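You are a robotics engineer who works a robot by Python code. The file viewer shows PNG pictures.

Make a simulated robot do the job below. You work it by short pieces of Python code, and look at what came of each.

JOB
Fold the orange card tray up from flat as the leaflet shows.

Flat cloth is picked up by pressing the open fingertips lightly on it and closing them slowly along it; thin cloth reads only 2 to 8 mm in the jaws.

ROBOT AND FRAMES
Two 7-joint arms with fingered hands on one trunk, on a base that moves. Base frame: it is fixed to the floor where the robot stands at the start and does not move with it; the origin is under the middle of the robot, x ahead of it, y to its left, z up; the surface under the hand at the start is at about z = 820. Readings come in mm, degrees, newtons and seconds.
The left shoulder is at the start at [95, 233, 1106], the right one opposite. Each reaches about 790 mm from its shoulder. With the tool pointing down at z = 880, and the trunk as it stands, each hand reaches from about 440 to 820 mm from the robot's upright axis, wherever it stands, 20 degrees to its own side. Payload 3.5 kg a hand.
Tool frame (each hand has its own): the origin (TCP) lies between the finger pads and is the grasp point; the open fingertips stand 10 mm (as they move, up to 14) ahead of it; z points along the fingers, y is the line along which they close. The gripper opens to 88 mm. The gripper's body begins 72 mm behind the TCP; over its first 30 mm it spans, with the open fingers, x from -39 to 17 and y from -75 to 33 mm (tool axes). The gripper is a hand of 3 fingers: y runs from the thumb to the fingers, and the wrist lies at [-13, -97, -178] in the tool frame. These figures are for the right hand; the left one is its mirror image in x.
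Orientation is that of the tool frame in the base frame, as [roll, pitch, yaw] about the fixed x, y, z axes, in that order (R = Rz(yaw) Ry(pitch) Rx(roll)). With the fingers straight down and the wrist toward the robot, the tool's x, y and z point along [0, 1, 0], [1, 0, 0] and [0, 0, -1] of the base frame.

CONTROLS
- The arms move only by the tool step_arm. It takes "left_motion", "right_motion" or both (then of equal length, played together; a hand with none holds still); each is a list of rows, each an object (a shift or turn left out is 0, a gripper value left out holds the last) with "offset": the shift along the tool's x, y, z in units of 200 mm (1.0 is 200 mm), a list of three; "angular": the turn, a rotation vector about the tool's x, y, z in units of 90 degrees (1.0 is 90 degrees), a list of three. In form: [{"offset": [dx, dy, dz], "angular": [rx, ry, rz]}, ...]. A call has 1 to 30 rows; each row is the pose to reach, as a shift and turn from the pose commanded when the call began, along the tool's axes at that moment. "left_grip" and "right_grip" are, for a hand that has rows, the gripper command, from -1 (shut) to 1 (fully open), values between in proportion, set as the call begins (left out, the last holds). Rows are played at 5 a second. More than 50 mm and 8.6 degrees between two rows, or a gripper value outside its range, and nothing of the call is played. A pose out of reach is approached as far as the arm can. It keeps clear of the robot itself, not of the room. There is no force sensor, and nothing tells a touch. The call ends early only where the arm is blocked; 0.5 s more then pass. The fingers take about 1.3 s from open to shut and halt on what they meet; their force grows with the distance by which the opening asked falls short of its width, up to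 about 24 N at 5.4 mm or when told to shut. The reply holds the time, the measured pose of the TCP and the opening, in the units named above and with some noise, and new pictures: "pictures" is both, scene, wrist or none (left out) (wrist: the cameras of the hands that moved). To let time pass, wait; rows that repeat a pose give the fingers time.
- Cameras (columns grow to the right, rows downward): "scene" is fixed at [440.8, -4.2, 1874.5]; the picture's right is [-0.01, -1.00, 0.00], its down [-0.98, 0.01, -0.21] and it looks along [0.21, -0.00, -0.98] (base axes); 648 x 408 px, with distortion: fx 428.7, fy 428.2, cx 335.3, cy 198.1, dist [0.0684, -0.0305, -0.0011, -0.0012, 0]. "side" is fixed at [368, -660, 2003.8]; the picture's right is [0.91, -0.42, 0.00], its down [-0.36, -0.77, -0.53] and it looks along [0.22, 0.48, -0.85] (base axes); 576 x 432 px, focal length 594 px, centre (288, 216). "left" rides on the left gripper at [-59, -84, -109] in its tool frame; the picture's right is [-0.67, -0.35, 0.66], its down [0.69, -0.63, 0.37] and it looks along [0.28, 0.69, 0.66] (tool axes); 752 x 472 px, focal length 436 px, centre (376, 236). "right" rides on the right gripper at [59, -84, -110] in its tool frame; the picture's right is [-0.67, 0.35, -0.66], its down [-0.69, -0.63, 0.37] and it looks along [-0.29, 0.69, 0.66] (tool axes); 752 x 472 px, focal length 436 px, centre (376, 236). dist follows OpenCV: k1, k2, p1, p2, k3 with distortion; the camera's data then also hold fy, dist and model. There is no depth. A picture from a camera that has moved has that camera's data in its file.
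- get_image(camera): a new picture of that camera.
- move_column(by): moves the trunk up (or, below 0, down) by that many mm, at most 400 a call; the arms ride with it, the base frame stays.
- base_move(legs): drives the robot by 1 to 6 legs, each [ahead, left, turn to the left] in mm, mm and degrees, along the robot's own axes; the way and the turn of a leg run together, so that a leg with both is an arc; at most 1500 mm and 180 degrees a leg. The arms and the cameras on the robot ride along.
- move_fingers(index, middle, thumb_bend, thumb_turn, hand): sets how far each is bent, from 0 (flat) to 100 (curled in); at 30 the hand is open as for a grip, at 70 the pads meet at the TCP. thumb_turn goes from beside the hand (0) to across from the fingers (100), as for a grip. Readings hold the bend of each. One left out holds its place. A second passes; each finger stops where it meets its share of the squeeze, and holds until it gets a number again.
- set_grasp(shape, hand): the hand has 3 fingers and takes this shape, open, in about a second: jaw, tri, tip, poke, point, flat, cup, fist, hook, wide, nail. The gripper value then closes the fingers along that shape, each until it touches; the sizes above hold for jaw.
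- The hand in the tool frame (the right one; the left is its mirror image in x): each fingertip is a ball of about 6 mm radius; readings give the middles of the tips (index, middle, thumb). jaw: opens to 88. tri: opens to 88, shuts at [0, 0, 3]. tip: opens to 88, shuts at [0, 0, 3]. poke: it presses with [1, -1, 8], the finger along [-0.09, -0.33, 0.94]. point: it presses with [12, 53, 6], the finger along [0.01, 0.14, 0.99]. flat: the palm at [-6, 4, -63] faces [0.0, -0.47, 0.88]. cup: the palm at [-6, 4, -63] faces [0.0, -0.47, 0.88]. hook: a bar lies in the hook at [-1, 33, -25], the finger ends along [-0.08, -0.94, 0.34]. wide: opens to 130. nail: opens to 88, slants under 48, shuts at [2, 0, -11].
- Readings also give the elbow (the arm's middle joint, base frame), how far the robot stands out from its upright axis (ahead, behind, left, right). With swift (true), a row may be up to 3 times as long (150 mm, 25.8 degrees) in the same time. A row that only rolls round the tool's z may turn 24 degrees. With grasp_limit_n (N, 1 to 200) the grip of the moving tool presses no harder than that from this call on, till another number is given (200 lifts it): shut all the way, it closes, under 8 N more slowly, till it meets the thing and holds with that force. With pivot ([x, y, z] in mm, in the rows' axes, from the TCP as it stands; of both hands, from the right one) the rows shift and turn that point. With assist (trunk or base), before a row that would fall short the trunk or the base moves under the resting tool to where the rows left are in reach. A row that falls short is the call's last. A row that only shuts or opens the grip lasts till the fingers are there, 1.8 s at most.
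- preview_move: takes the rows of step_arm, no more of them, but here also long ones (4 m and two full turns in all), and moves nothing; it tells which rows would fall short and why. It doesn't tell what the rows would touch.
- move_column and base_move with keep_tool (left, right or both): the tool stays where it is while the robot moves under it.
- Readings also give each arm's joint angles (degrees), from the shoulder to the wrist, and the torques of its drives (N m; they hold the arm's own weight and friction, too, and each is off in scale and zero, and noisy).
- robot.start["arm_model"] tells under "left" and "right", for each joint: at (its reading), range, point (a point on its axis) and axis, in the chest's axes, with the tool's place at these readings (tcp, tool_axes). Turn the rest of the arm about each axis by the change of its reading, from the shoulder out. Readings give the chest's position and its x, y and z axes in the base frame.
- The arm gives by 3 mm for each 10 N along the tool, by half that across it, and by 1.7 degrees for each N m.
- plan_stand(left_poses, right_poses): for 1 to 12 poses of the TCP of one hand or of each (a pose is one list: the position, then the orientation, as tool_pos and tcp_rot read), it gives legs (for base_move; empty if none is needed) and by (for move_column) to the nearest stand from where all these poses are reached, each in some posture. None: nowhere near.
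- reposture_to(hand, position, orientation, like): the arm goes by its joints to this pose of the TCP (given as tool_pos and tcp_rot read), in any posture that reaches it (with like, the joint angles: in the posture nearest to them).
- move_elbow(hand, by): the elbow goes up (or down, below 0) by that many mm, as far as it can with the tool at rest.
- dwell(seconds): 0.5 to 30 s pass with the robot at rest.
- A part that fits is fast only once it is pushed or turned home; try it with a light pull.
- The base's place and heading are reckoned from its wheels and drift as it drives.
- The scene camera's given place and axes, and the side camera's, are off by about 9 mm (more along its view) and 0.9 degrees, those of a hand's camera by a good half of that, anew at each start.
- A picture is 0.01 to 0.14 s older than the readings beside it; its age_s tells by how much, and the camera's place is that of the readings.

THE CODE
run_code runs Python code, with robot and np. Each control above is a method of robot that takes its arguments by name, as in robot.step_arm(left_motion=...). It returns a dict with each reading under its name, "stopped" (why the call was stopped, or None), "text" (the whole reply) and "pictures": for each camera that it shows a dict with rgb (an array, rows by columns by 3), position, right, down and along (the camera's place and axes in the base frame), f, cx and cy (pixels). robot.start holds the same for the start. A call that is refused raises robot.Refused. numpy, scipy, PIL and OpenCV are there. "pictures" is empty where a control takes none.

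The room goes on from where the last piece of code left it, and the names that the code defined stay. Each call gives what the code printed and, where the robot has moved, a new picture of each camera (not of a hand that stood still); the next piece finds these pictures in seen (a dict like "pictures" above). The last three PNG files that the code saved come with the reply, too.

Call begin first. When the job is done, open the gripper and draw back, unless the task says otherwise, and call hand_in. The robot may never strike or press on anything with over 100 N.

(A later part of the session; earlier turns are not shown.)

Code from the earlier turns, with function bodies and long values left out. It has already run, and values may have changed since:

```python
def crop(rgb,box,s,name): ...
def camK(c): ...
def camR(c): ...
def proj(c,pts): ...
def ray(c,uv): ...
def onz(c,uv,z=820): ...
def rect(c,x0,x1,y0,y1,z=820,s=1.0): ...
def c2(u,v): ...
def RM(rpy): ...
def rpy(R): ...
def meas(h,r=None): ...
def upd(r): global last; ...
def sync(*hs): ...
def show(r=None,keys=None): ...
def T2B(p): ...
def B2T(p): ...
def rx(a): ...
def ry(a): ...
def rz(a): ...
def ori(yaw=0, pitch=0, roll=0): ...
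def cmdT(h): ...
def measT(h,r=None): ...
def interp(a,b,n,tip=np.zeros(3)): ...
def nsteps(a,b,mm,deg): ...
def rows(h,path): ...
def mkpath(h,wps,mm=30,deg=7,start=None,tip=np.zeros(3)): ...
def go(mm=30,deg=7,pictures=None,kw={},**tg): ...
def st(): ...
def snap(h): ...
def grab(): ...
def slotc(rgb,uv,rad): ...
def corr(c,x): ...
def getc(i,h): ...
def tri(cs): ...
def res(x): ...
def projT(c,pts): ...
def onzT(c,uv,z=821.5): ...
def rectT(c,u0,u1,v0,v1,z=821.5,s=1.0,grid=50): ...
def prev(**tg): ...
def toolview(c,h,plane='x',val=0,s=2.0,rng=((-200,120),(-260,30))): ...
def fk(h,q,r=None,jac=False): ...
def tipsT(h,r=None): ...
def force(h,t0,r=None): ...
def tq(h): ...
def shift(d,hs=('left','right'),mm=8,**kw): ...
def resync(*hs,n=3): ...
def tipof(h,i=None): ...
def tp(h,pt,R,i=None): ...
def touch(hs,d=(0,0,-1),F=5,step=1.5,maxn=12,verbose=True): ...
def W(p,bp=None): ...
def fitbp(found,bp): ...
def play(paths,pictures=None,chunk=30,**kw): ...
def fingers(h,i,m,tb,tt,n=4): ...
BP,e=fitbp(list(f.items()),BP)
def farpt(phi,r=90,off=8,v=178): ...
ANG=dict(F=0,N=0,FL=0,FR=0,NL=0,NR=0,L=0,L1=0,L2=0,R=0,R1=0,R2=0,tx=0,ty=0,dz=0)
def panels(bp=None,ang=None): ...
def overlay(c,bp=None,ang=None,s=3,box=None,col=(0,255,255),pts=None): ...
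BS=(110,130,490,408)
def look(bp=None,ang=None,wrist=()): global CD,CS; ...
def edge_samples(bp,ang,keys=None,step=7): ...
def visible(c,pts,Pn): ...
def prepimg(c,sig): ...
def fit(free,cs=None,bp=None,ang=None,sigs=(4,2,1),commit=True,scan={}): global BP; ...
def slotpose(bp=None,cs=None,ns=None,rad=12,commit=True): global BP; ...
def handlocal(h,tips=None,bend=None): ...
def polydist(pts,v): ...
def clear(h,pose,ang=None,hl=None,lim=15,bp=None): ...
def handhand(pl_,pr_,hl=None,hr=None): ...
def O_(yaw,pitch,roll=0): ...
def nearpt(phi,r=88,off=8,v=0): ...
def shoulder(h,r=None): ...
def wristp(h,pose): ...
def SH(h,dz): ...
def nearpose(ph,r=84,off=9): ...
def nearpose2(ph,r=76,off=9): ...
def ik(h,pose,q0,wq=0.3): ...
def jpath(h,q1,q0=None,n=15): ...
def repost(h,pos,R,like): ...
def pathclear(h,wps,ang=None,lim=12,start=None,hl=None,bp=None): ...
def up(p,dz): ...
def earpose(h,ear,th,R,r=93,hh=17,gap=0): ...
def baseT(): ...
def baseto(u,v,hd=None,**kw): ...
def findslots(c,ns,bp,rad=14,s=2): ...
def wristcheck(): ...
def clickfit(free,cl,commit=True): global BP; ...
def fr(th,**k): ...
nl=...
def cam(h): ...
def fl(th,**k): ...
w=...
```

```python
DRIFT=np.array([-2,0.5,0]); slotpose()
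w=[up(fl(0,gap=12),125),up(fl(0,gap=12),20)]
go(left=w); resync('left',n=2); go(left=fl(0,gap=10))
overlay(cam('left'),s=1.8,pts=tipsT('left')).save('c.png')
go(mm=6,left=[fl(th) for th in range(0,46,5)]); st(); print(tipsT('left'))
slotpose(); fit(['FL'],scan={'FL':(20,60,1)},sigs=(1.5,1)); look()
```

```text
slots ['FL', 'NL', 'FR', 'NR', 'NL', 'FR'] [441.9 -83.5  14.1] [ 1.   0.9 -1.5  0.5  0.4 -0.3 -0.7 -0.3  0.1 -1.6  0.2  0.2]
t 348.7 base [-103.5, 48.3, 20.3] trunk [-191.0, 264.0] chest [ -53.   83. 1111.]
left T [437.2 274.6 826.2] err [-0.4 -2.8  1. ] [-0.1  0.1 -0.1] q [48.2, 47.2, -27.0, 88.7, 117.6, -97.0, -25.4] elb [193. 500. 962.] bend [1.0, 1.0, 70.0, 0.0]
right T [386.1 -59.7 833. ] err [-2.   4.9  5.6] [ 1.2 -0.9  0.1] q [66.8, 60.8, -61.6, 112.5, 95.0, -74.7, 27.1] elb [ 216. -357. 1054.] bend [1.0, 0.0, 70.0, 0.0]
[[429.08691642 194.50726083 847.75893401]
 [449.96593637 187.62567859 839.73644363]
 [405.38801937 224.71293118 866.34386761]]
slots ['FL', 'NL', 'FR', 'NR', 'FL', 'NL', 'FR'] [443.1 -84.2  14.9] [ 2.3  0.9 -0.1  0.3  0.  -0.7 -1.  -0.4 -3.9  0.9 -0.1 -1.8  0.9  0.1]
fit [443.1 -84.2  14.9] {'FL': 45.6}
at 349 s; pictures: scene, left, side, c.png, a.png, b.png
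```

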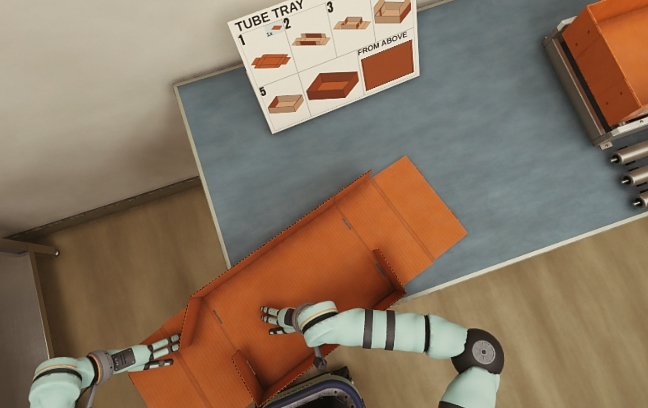

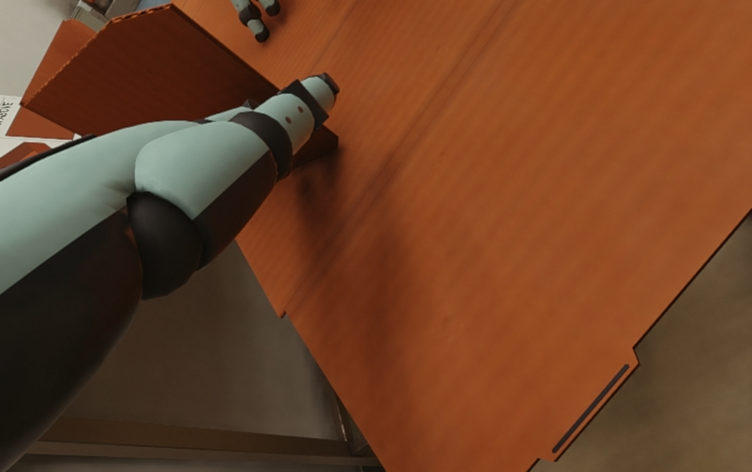

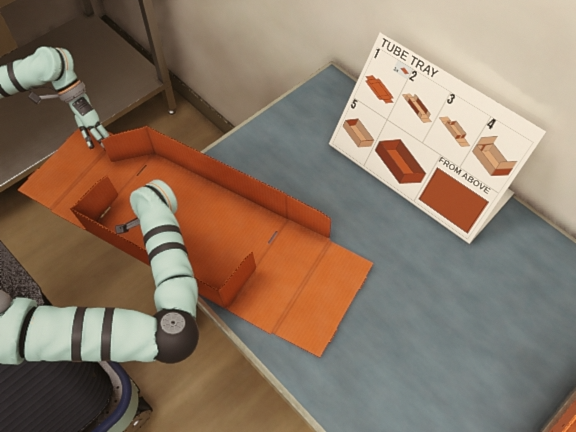

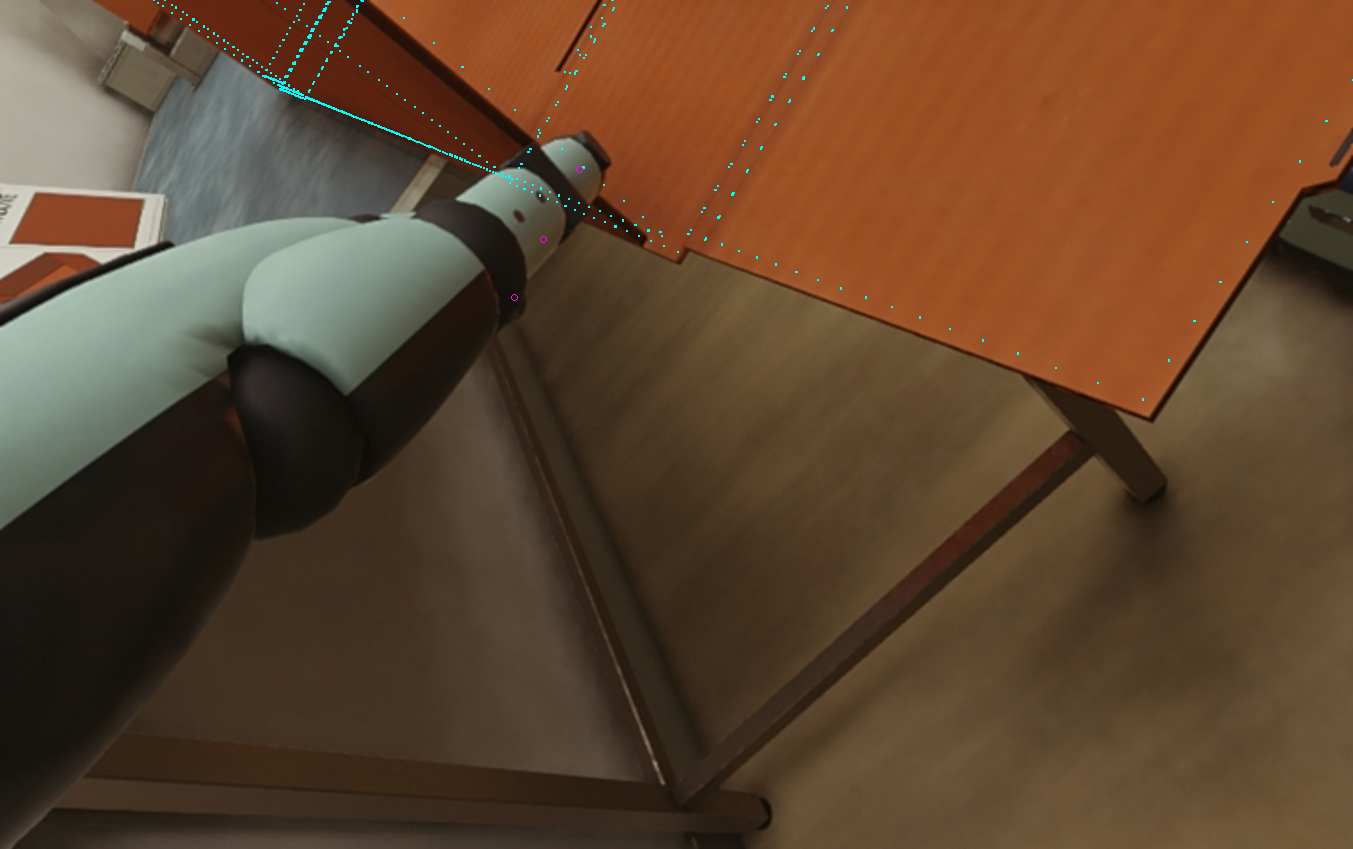

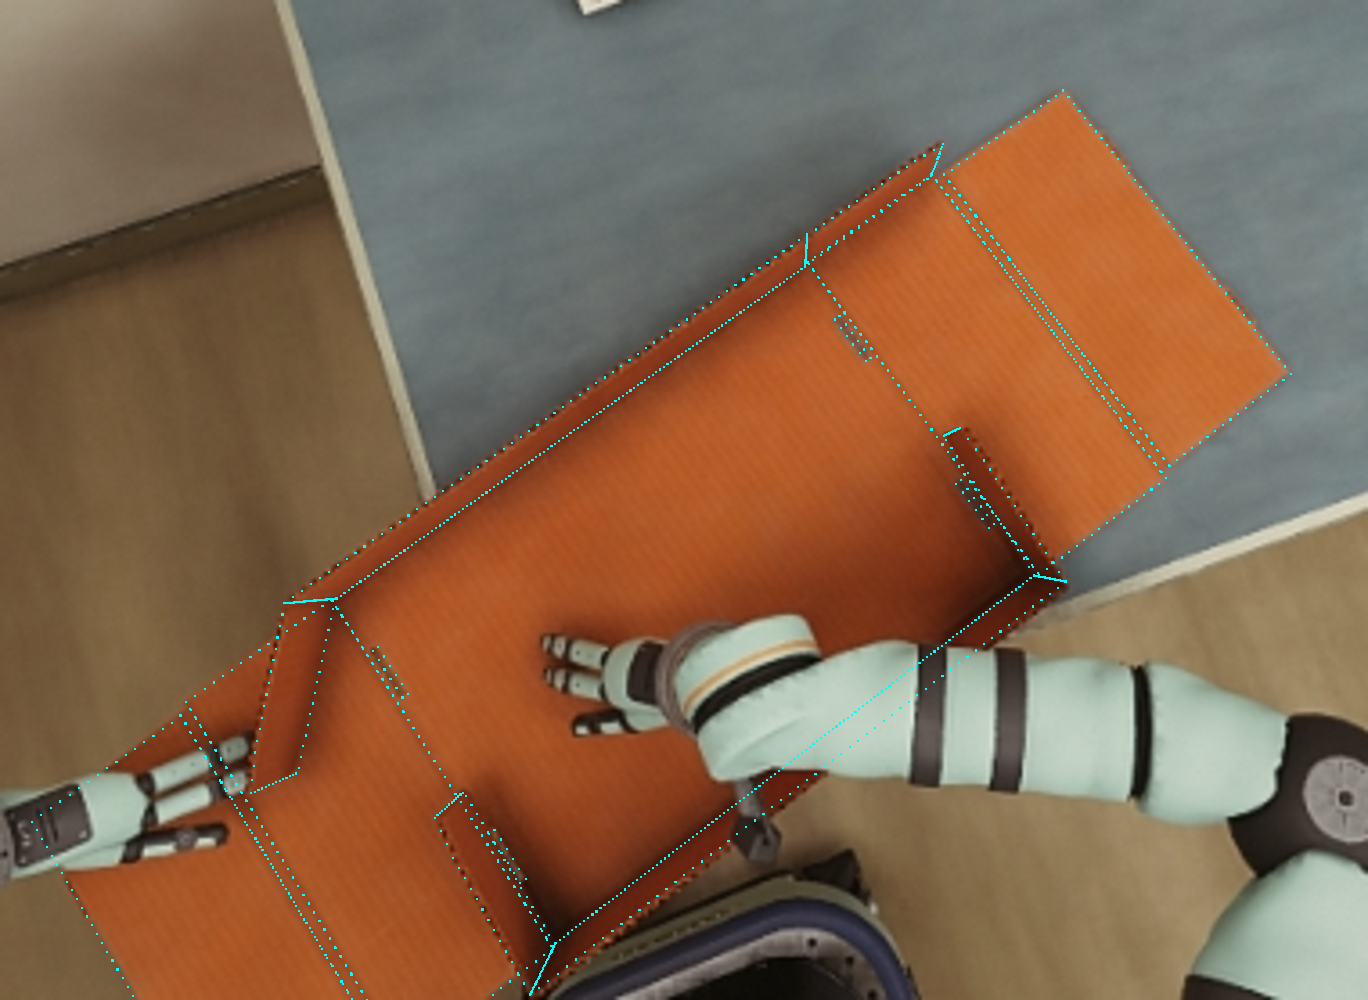

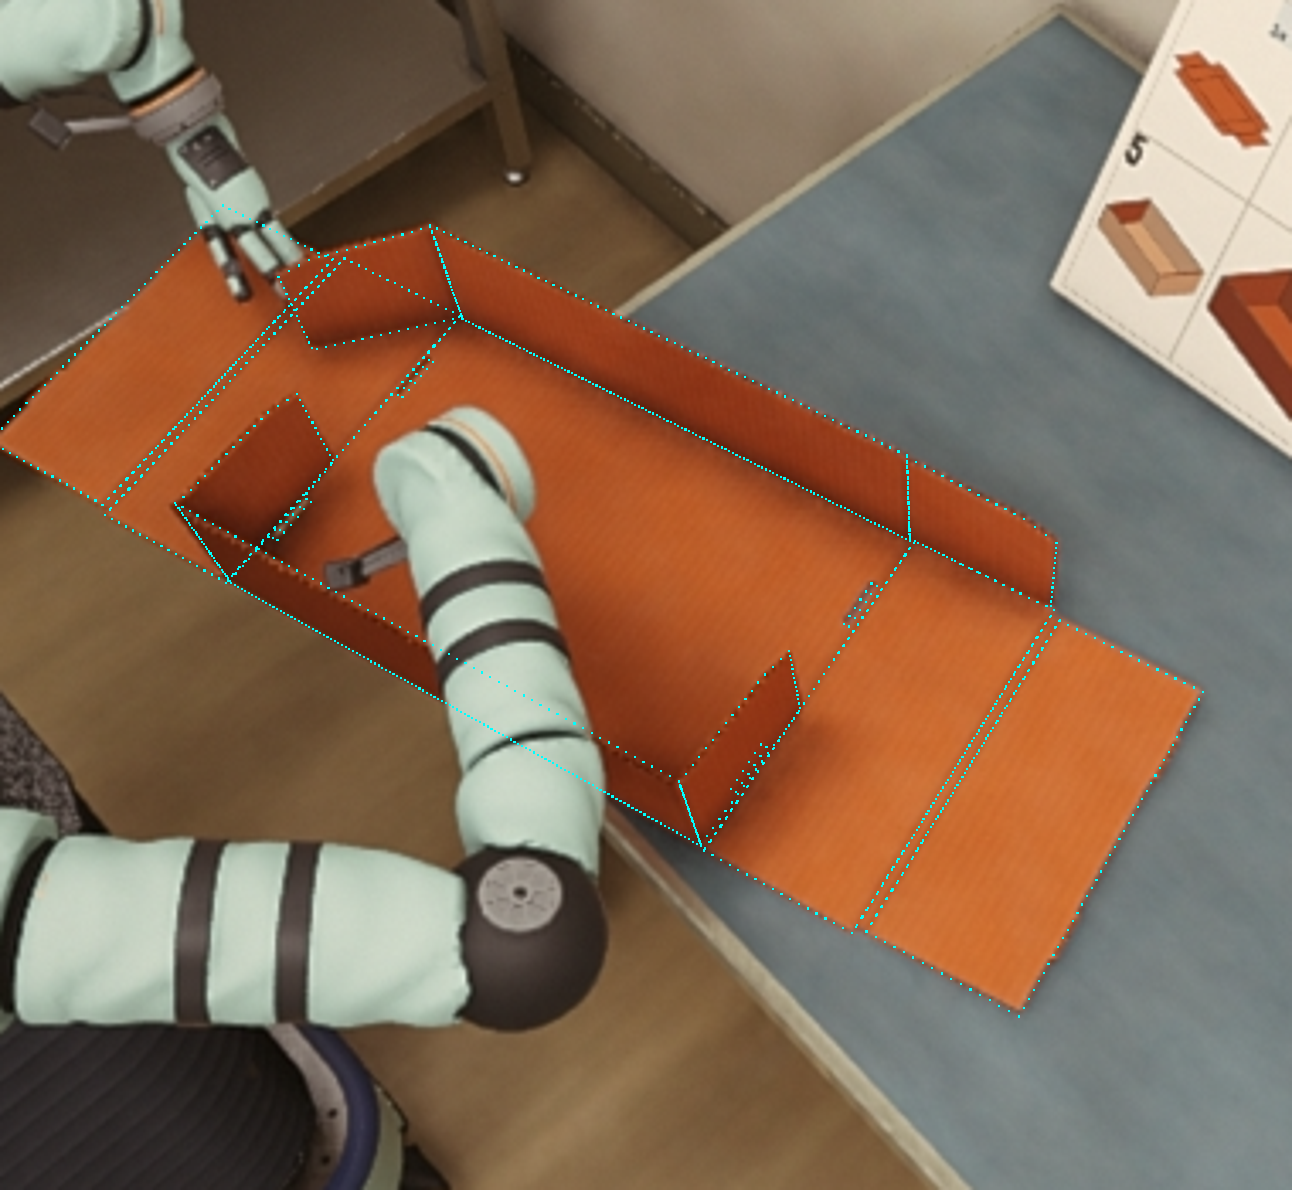

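```python
go(mm=7,left=[fl(th) for th in list(range(50,131,5))+[133]]); st()
slotpose(); fit(['FL'],scan={'FL':(110,140,1)},sigs=(1.5,1)); overlay(cam('scene'),s=3.6,box=BS).save('c.png')
go(mm=9,left=[fl(th) for th in range(125,64,-5)]); upd(robot.dwell(seconds=1))
slotpose(); fit(['FL'],scan={'FL':(75,105,1)},sigs=(1.5,1)); look()
```

```text
t 356.9 base [-103.5, 48.3, 20.3] trunk [-191.0, 264.0] chest [ -54.   82. 1111.]
left T [419.1 135.5 826.8] err [-1.8 -1.3  1.7] [ 0.2  0.4 -0.4] q [51.6, 34.8, -36.8, 100.9, 87.7, -85.9, 11.7] elb [213. 442. 936.] bend [0.0, 0.0, 70.0, 0.0]
right T [386.4 -60.  833.1] err [-1.7  4.6  5.7] [ 1.3 -0.9  0.1] q [66.7, 60.6, -61.7, 112.3, 94.7, -74.5, 27.1] elb [ 216. -355. 1056.] bend [1.0, 0.0, 70.0, 0.0]
slots ['NL', 'FR', 'NR', 'NL', 'FR'] [445.5 -94.2  14.3] [-0.1  1.2  0.4 -0.3 -0.7  0.  -0.1 -0.9  0.3  0.2]
fit [445.5 -94.2  14.3] {'FL': 135.5}
slots ['FL', 'NL', 'FR', 'NR', 'FL', 'NL', 'FR'] [445.4 -94.4  14.2] [-0.8 -0.1  0.4  1.3 -0.1  0.  -0.2  0.6 -0.1 -1.   0.4 -0.8  0.4  0.2]
fit [445.4 -94.4  14.2] {'FL': 84.4}
at 361 s; pictures: scene, left, side, c.png, a.png, b.png
```

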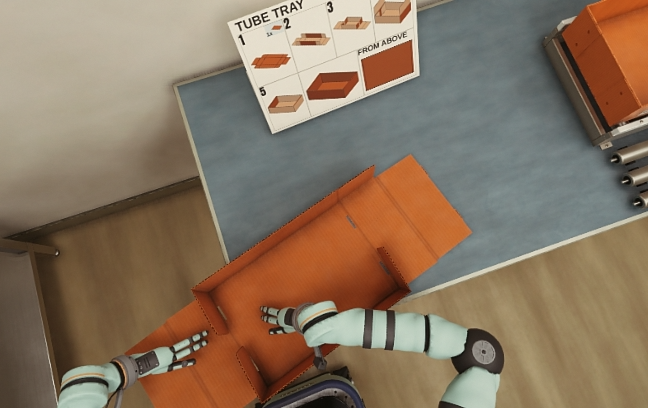

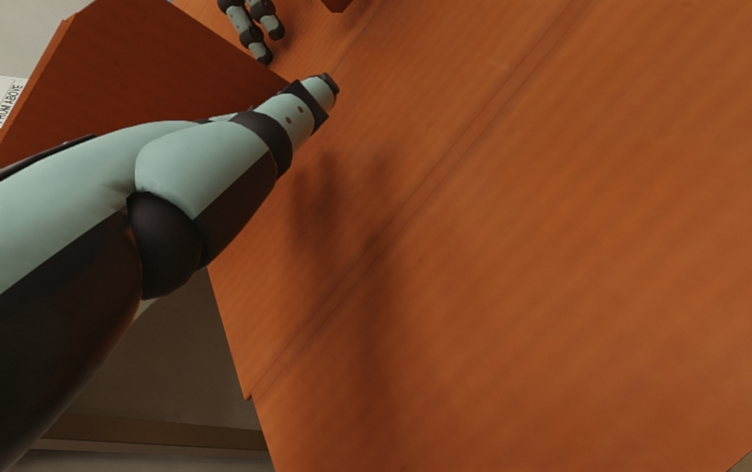

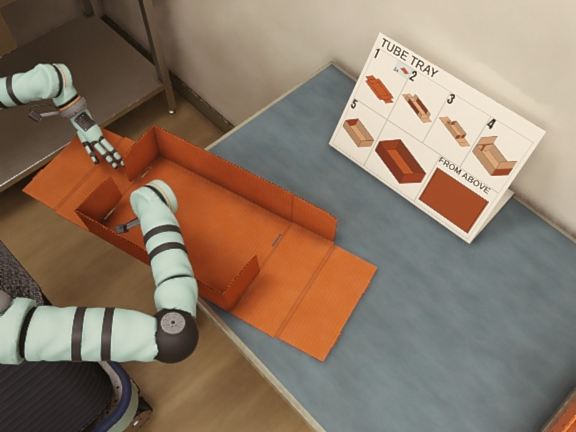

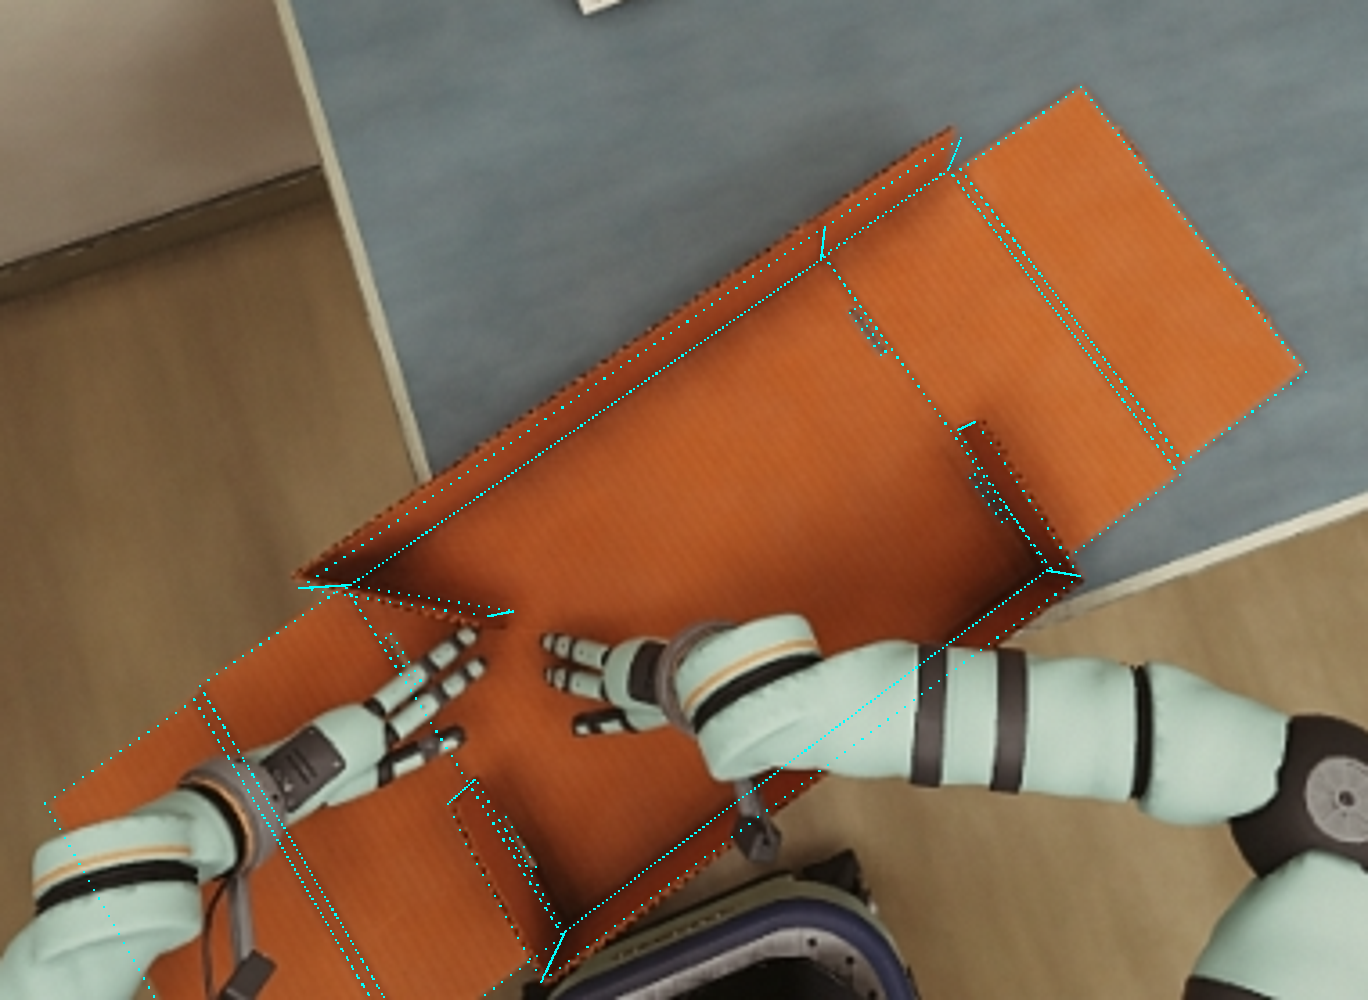

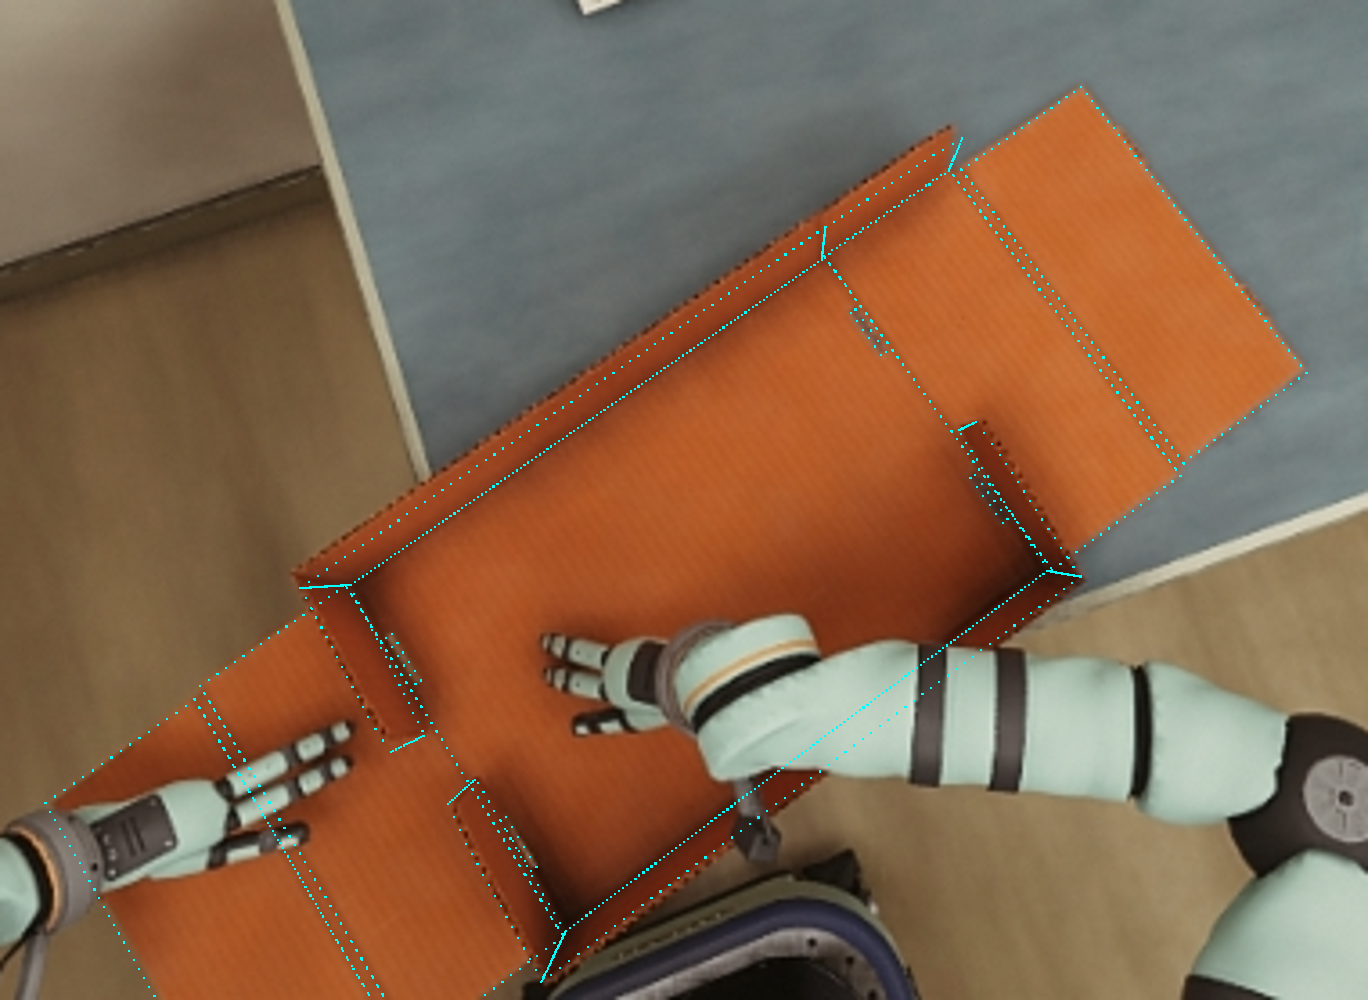

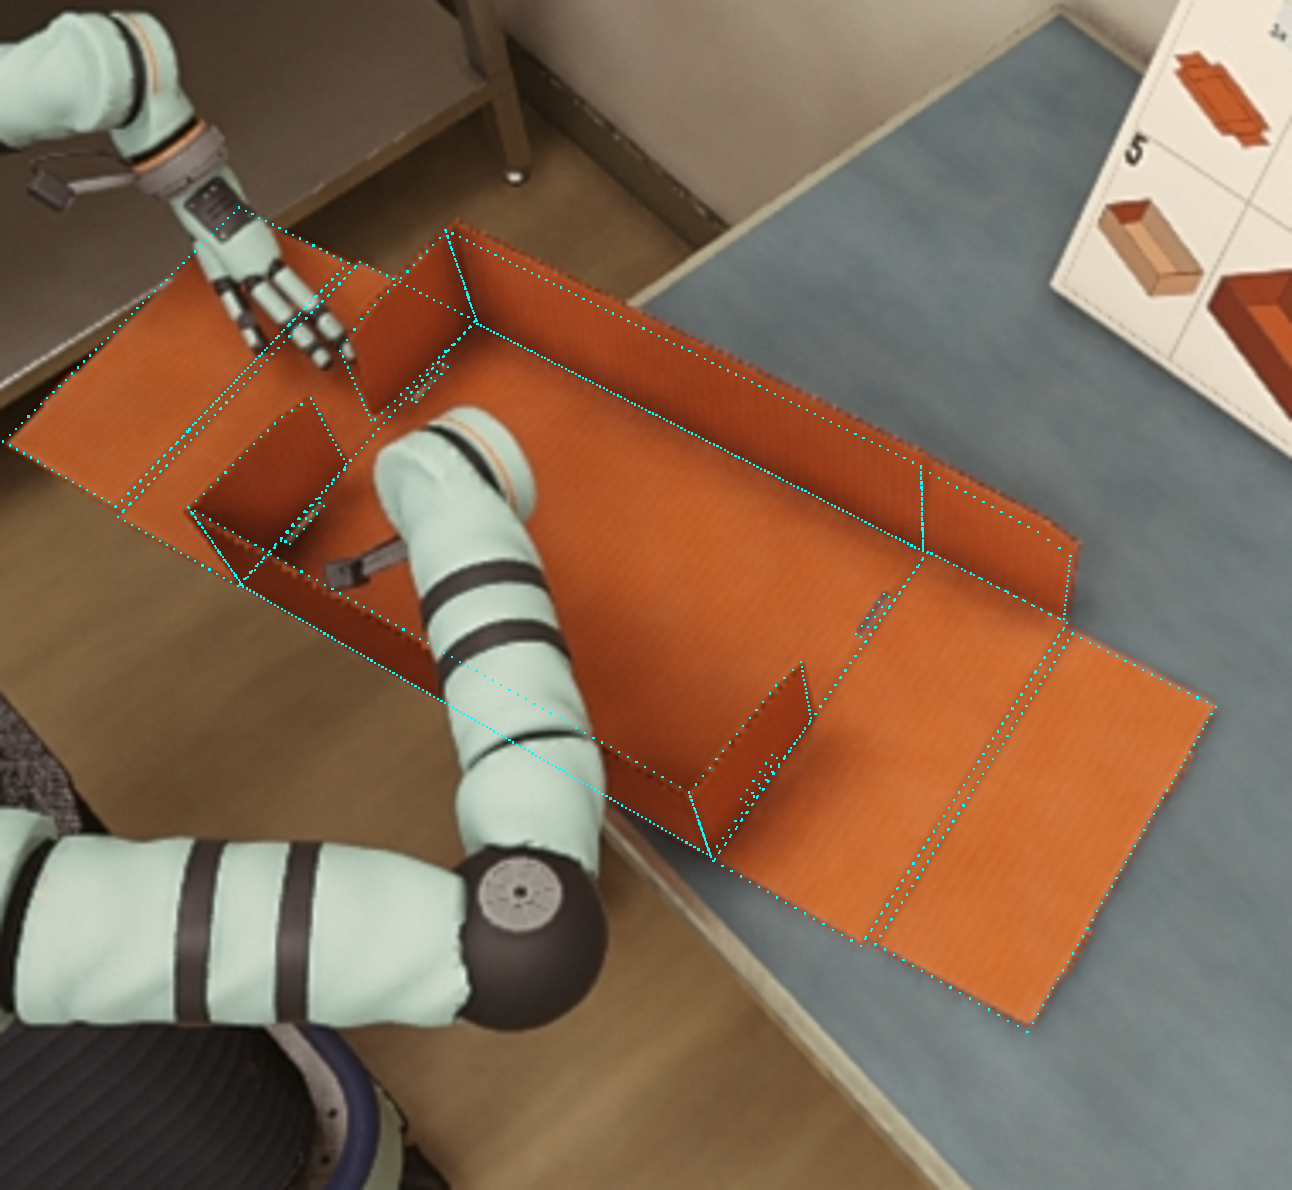

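```python
ANG.update(F=87,N=85.5)
shift([0,0,-2.5],['right'])
go(mm=9,left=[fl(th) for th in list(range(75,131,5))+[134]])
slotpose(); fit(['FL'],scan={'FL':(120,140,1)},sigs=(1.5,1))
go(mm=9,left=[fl(th) for th in range(125,64,-5)]); upd(robot.dwell(seconds=1))
slotpose(); fit(['FL'],scan={'FL':(80,105,1)},sigs=(1.5,1)); look(); st()
```

```text
slots ['NL', 'FR', 'NR', 'NL', 'FR'] [445.4 -94.8  14.3] [ 0.2  0.8  0.  -0.1 -0.5  0.1 -0.2 -1.4  0.5  0.1]
fit [445.4 -94.8  14.3] {'FL': 136.8}
slots ['NL', 'FR', 'NR', 'NL', 'FR'] [445.2 -94.6  14.2] [-0.   1.1 -0.1 -0.1 -0.2  0.  -0.  -1.   0.4  0. ]
fit [445.2 -94.6  14.2] {'FL': 95.0}
t 370.2 base [-103.5, 48.3, 20.3] trunk [-191.0, 264.0] chest [ -55.   83. 1112.]
left T [417.3 235.7 824.2] err [ 0.4 -0.4  2. ] [0.3 0.2 0. ] q [46.7, 45.9, -29.8, 97.3, 109.4, -91.0, -15.4] elb [185. 500. 951.] bend [0.0, 0.0, 70.0, 0.0]
right T [385.4 -60.7 830.5] err [-2.7  3.9  5.6] [ 1.5 -1.  -0. ] q [66.4, 60.7, -61.6, 112.3, 94.4, -74.2, 26.9] elb [ 213. -358. 1049.] bend [1.0, 0.0, 70.0, 0.0]
at 370 s; pictures: scene, side, a.png, b.png
```

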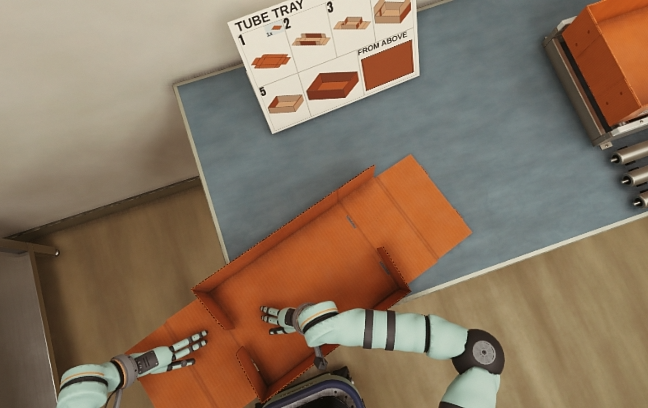

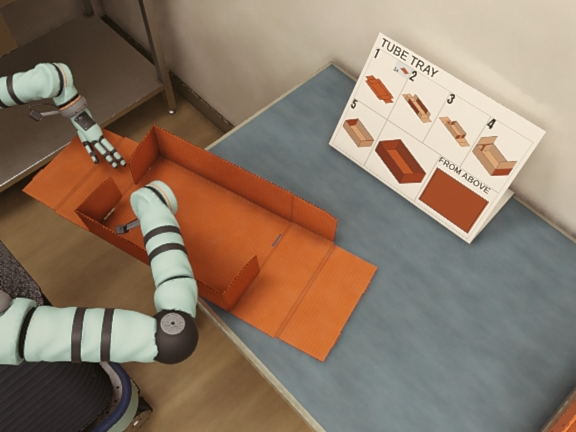

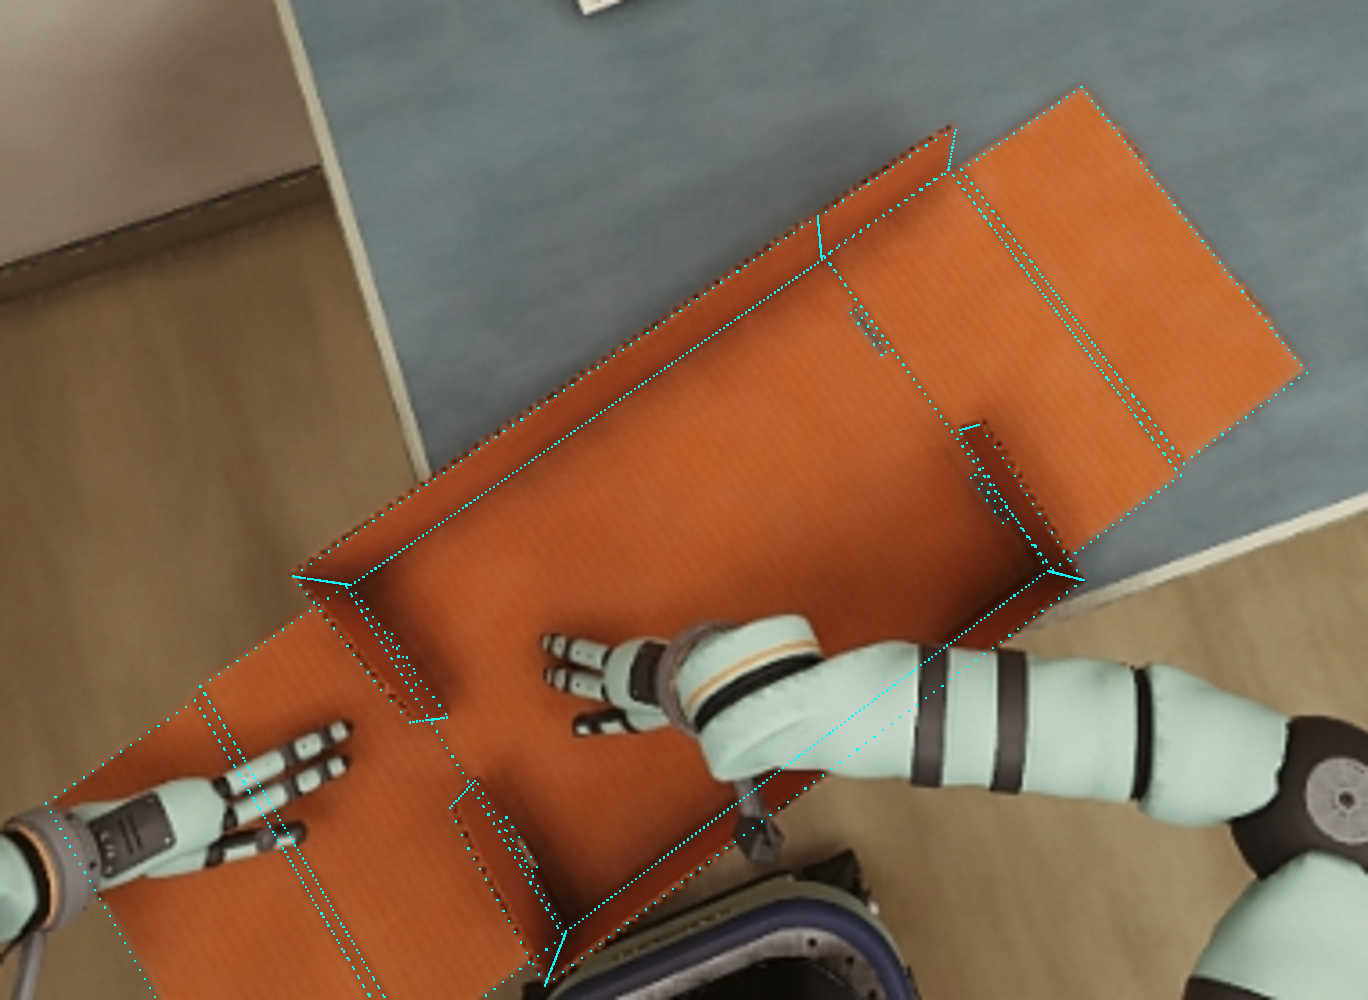

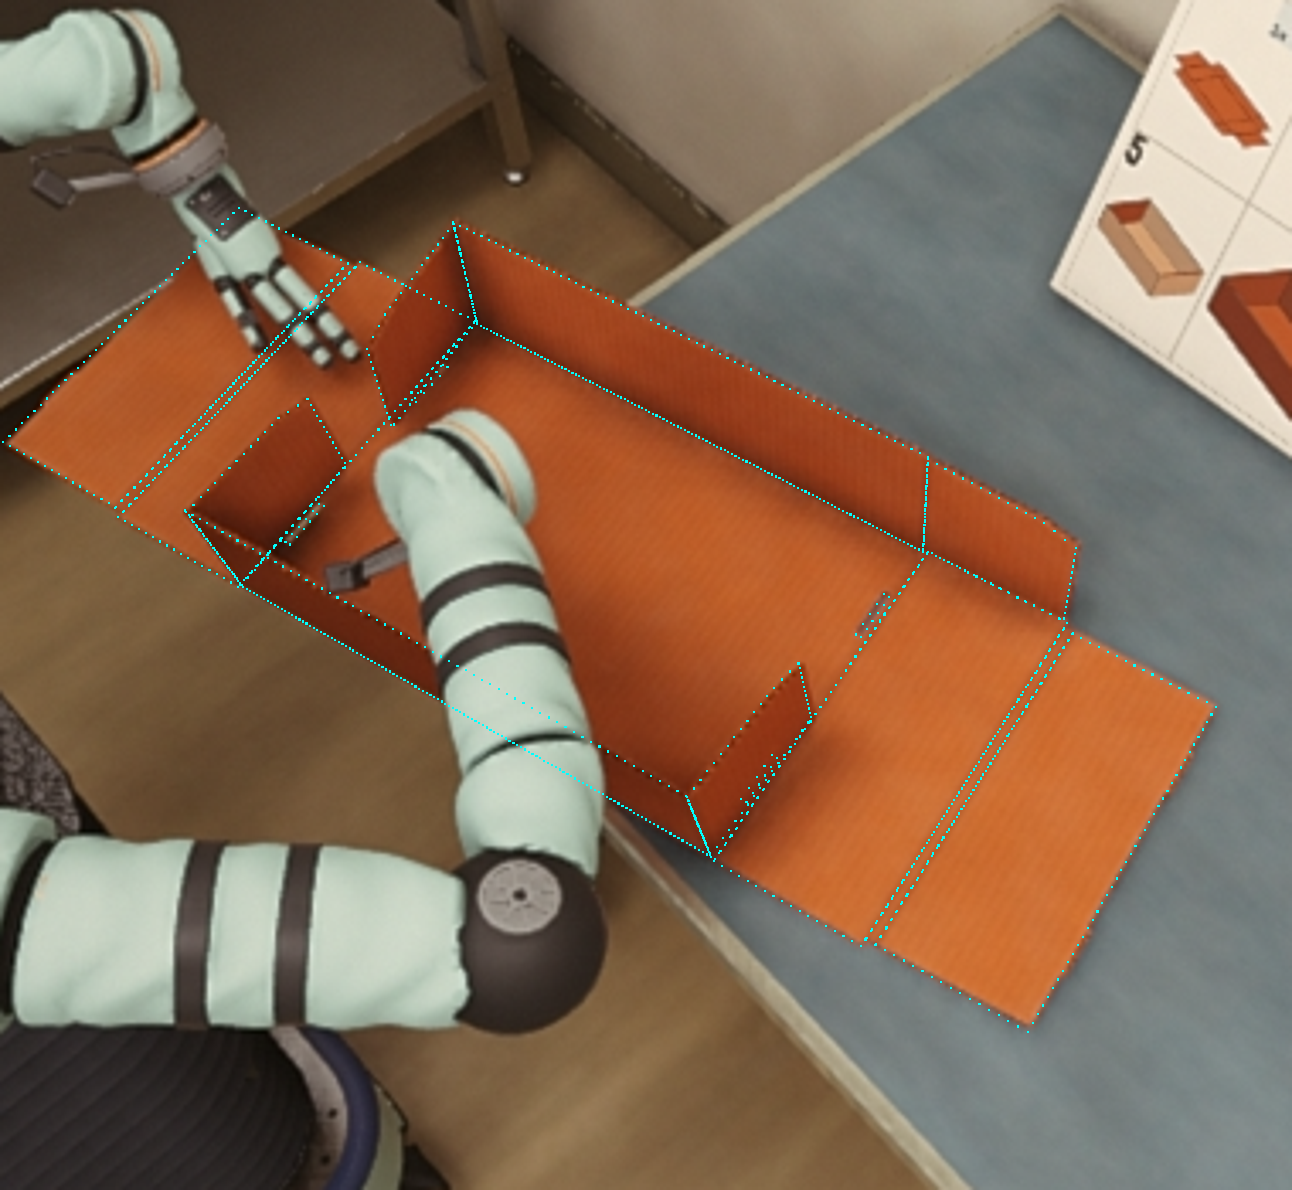

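```python
shift([0,0,22],['right'],mm=5)
wr=[up(cmdT('right'),135),(np.array([400,-130,1010.]),ori(35,-10))]; w=[up(cmdT('left'),150),(np.array([400,220,1010.]),ori(-35,-10))]
print(pathclear('left',w),pathclear('right',wr))
if prev(left=w,right=wr):
    go(left=w,right=wr); baseto(-120,-130); resync(n=2); st(); slotpose(rad=16); wristcheck()
    def padposes(bp,ub=35,vb=62):
        return tp('left',W([ub,vb,6],bp),ori(bp[2]-40,-15),1),tp('right',W([ub,-vb,6],bp),ori(bp[2]+40,-15),1)
    a,b=padposes(BP); TG=np.array([470,-180,-15.]); a2,b2=padposes(TG)
    print(clear('left',up(a,-8),lim=25),clear('right',up(b,-8),lim=25),handhand(a,b))
    print(pathclear('left',[up(a,140),a]),pathclear('right',[up(b,140),b]))
    prev(left=[up(a,140),a,a2],right=[up(b,140),b,b2])
```

```text
{} {}
['every row is in reach']
base None [-122.8 -127.5   -0.2]
t 378.3 base [-70.4, -162.2, 20.3] trunk [-191.0, 264.0] chest [ -97. -128. 1111.]
left T [ 360.7    9.1 1012.1] err [ 0.1  0.1 -0.1] [0. 0. 0.] q [81.1, 62.8, -46.1, 115.4, 112.9, -101.6, 65.5] elb [ 195.  303. 1120.] bend [0.0, 0.0, 70.0, 0.0]
right T [ 353.4 -340.6 1011.3] err [0.1 0.1 0. ] [ 0. -0.  0.] q [83.7, 82.1, -55.7, 118.2, 116.1, -82.9, 47.4] elb [ 124. -616. 1166.] bend [1.0, 0.0, 70.0, 0.0]
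slots ['FR', 'NR', 'NL', 'FR'] [444.6 -95.4  14.4] [ 0.  -0.2 -0.6  0.3  0.2 -0.5  0.4  0.4]
left {'NL': array([-2.9,  0. ]), 'FR': array([-3. ,  0.5])}
right {'FR': array([-4.4,  0.2]), 'NR': array([-2.5,  0.7])}
{'thumb:floor': 24, 'fing:floor': -4, 'cam:N': 15, 'flange:NL': 24, 'fing:table': -6} {'thumb:floor': 25, 'fing:floor': -4, 'cam:N': 16, 'fing:table': -6} (88, 'thumb', 'thumb')
{'fing:floor': 0, 'fing:table': 2} {'fing:floor': 0, 'fing:table': 2}
['every row is in reach']
at 378 s; pictures: scene, right, left, side
```

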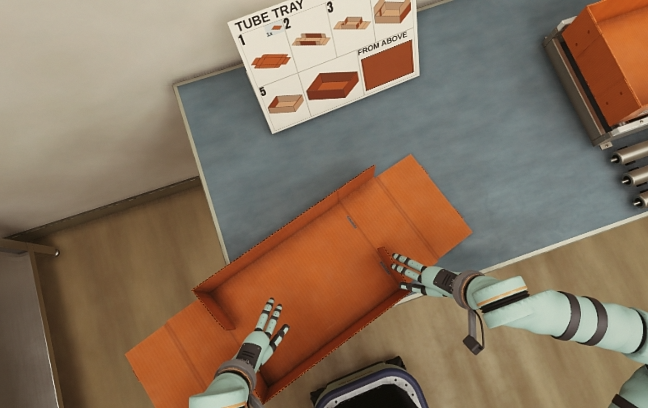

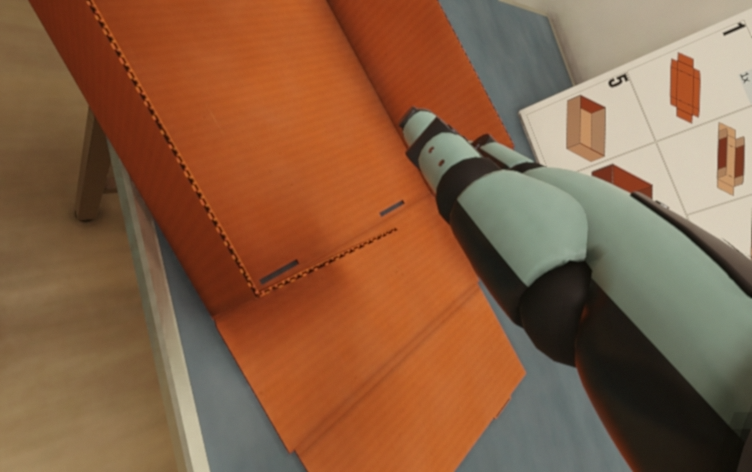

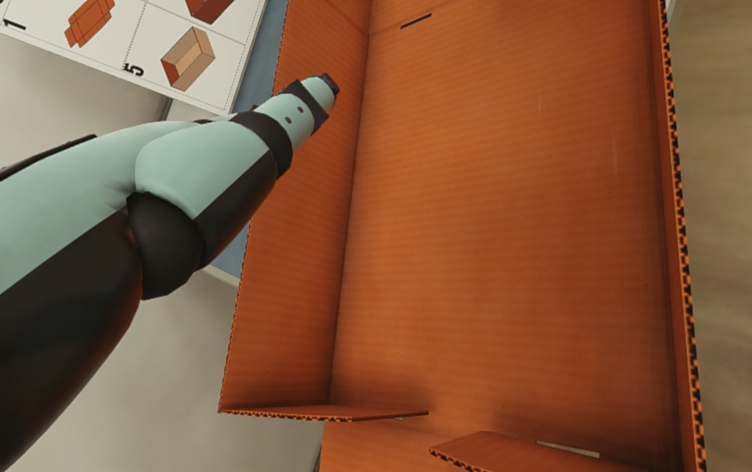

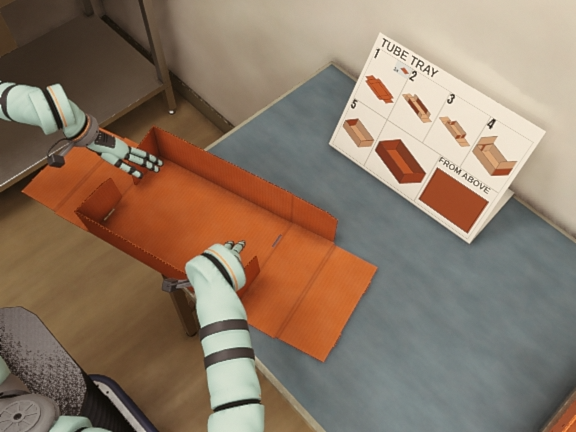

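```python
DRIFT=np.array([-5,0.7,0])
baseto(-215,-130); resync(n=2); slotpose(); wristcheck()
PV=np.array([0,-92,0.]); RR=O_(28,-15); hold=tp('right',W(PV+[0,0,6]),RR,1)
def rotbp(dy,bp=None,pv=PV):
    bp=BP if bp is None else bp
    c=W(pv,bp)-rz(bp[2]+dy)@pv; return np.array([c[0],c[1],bp[2]+dy])
def pushN(bp,gap=0): return tp('left',W([-138.5-gap,150,22],bp),ori(np.interp(bp[2],[-17,14],[-50,-48]),0),1)
for dy in(0,-15,-31):
    b=rotbp(dy); p=pushN(b); print(b.round(0),clear('left',p,bp=b),clear('right',up(hold,-5),bp=b,lim=20),round(np.linalg.norm(wristp('left',p)-shoulder('left'))))
w=[up(pushN(BP,25),130),pushN(BP,25)]
print(pathclear('left',w),pathclear('right',[up(hold,140),hold]))
prev(left=w+[pushN(rotbp(d)) for d in(0,-15,-31)],right=[up(hold,140)]+[hold]*4)
```

```text
base None [-215.8 -135.5    0. ]
slots ['NL', 'FR', 'NR', 'NL', 'FR'] [441.6 -95.4  14.4] [-0.8  0.9  0.3  0.1 -0.7 -0.1  0.7 -0.8  0.3  0.1]
left {'FL': array([4.4, 1.9]), 'NL': array([ 2.5, -0.7]), 'FR': array([ 1.9, -0.3]), 'NR': array([-2.7, -4.6])}
right {}
[442. -95.  14.] {'fing:N': 1, 'prox:N': 11, 'fing:NL': 14, 'prox:NL': 14} {'fing:floor': -5, 'flange:N': 18, 'fing:table': -2} 324
[465. -93.  -1.] {'fing:N': 1} {'fing:floor': -5, 'palm:NR': 13, 'flange:NR': 13, 'fing:table': -2} 389
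[491. -96. -17.] {'fing:N': 1} {'fing:floor': -5, 'cam:N': 16, 'palm:NR': 3, 'cam:NR': 20, 'flange:NR': 14, 'fing:table': -2} 467
{} {'fing:floor': 0, 'fing:table': 2}
['every row is in reach']
at 381 s; pictures: scene, right, left, side
```

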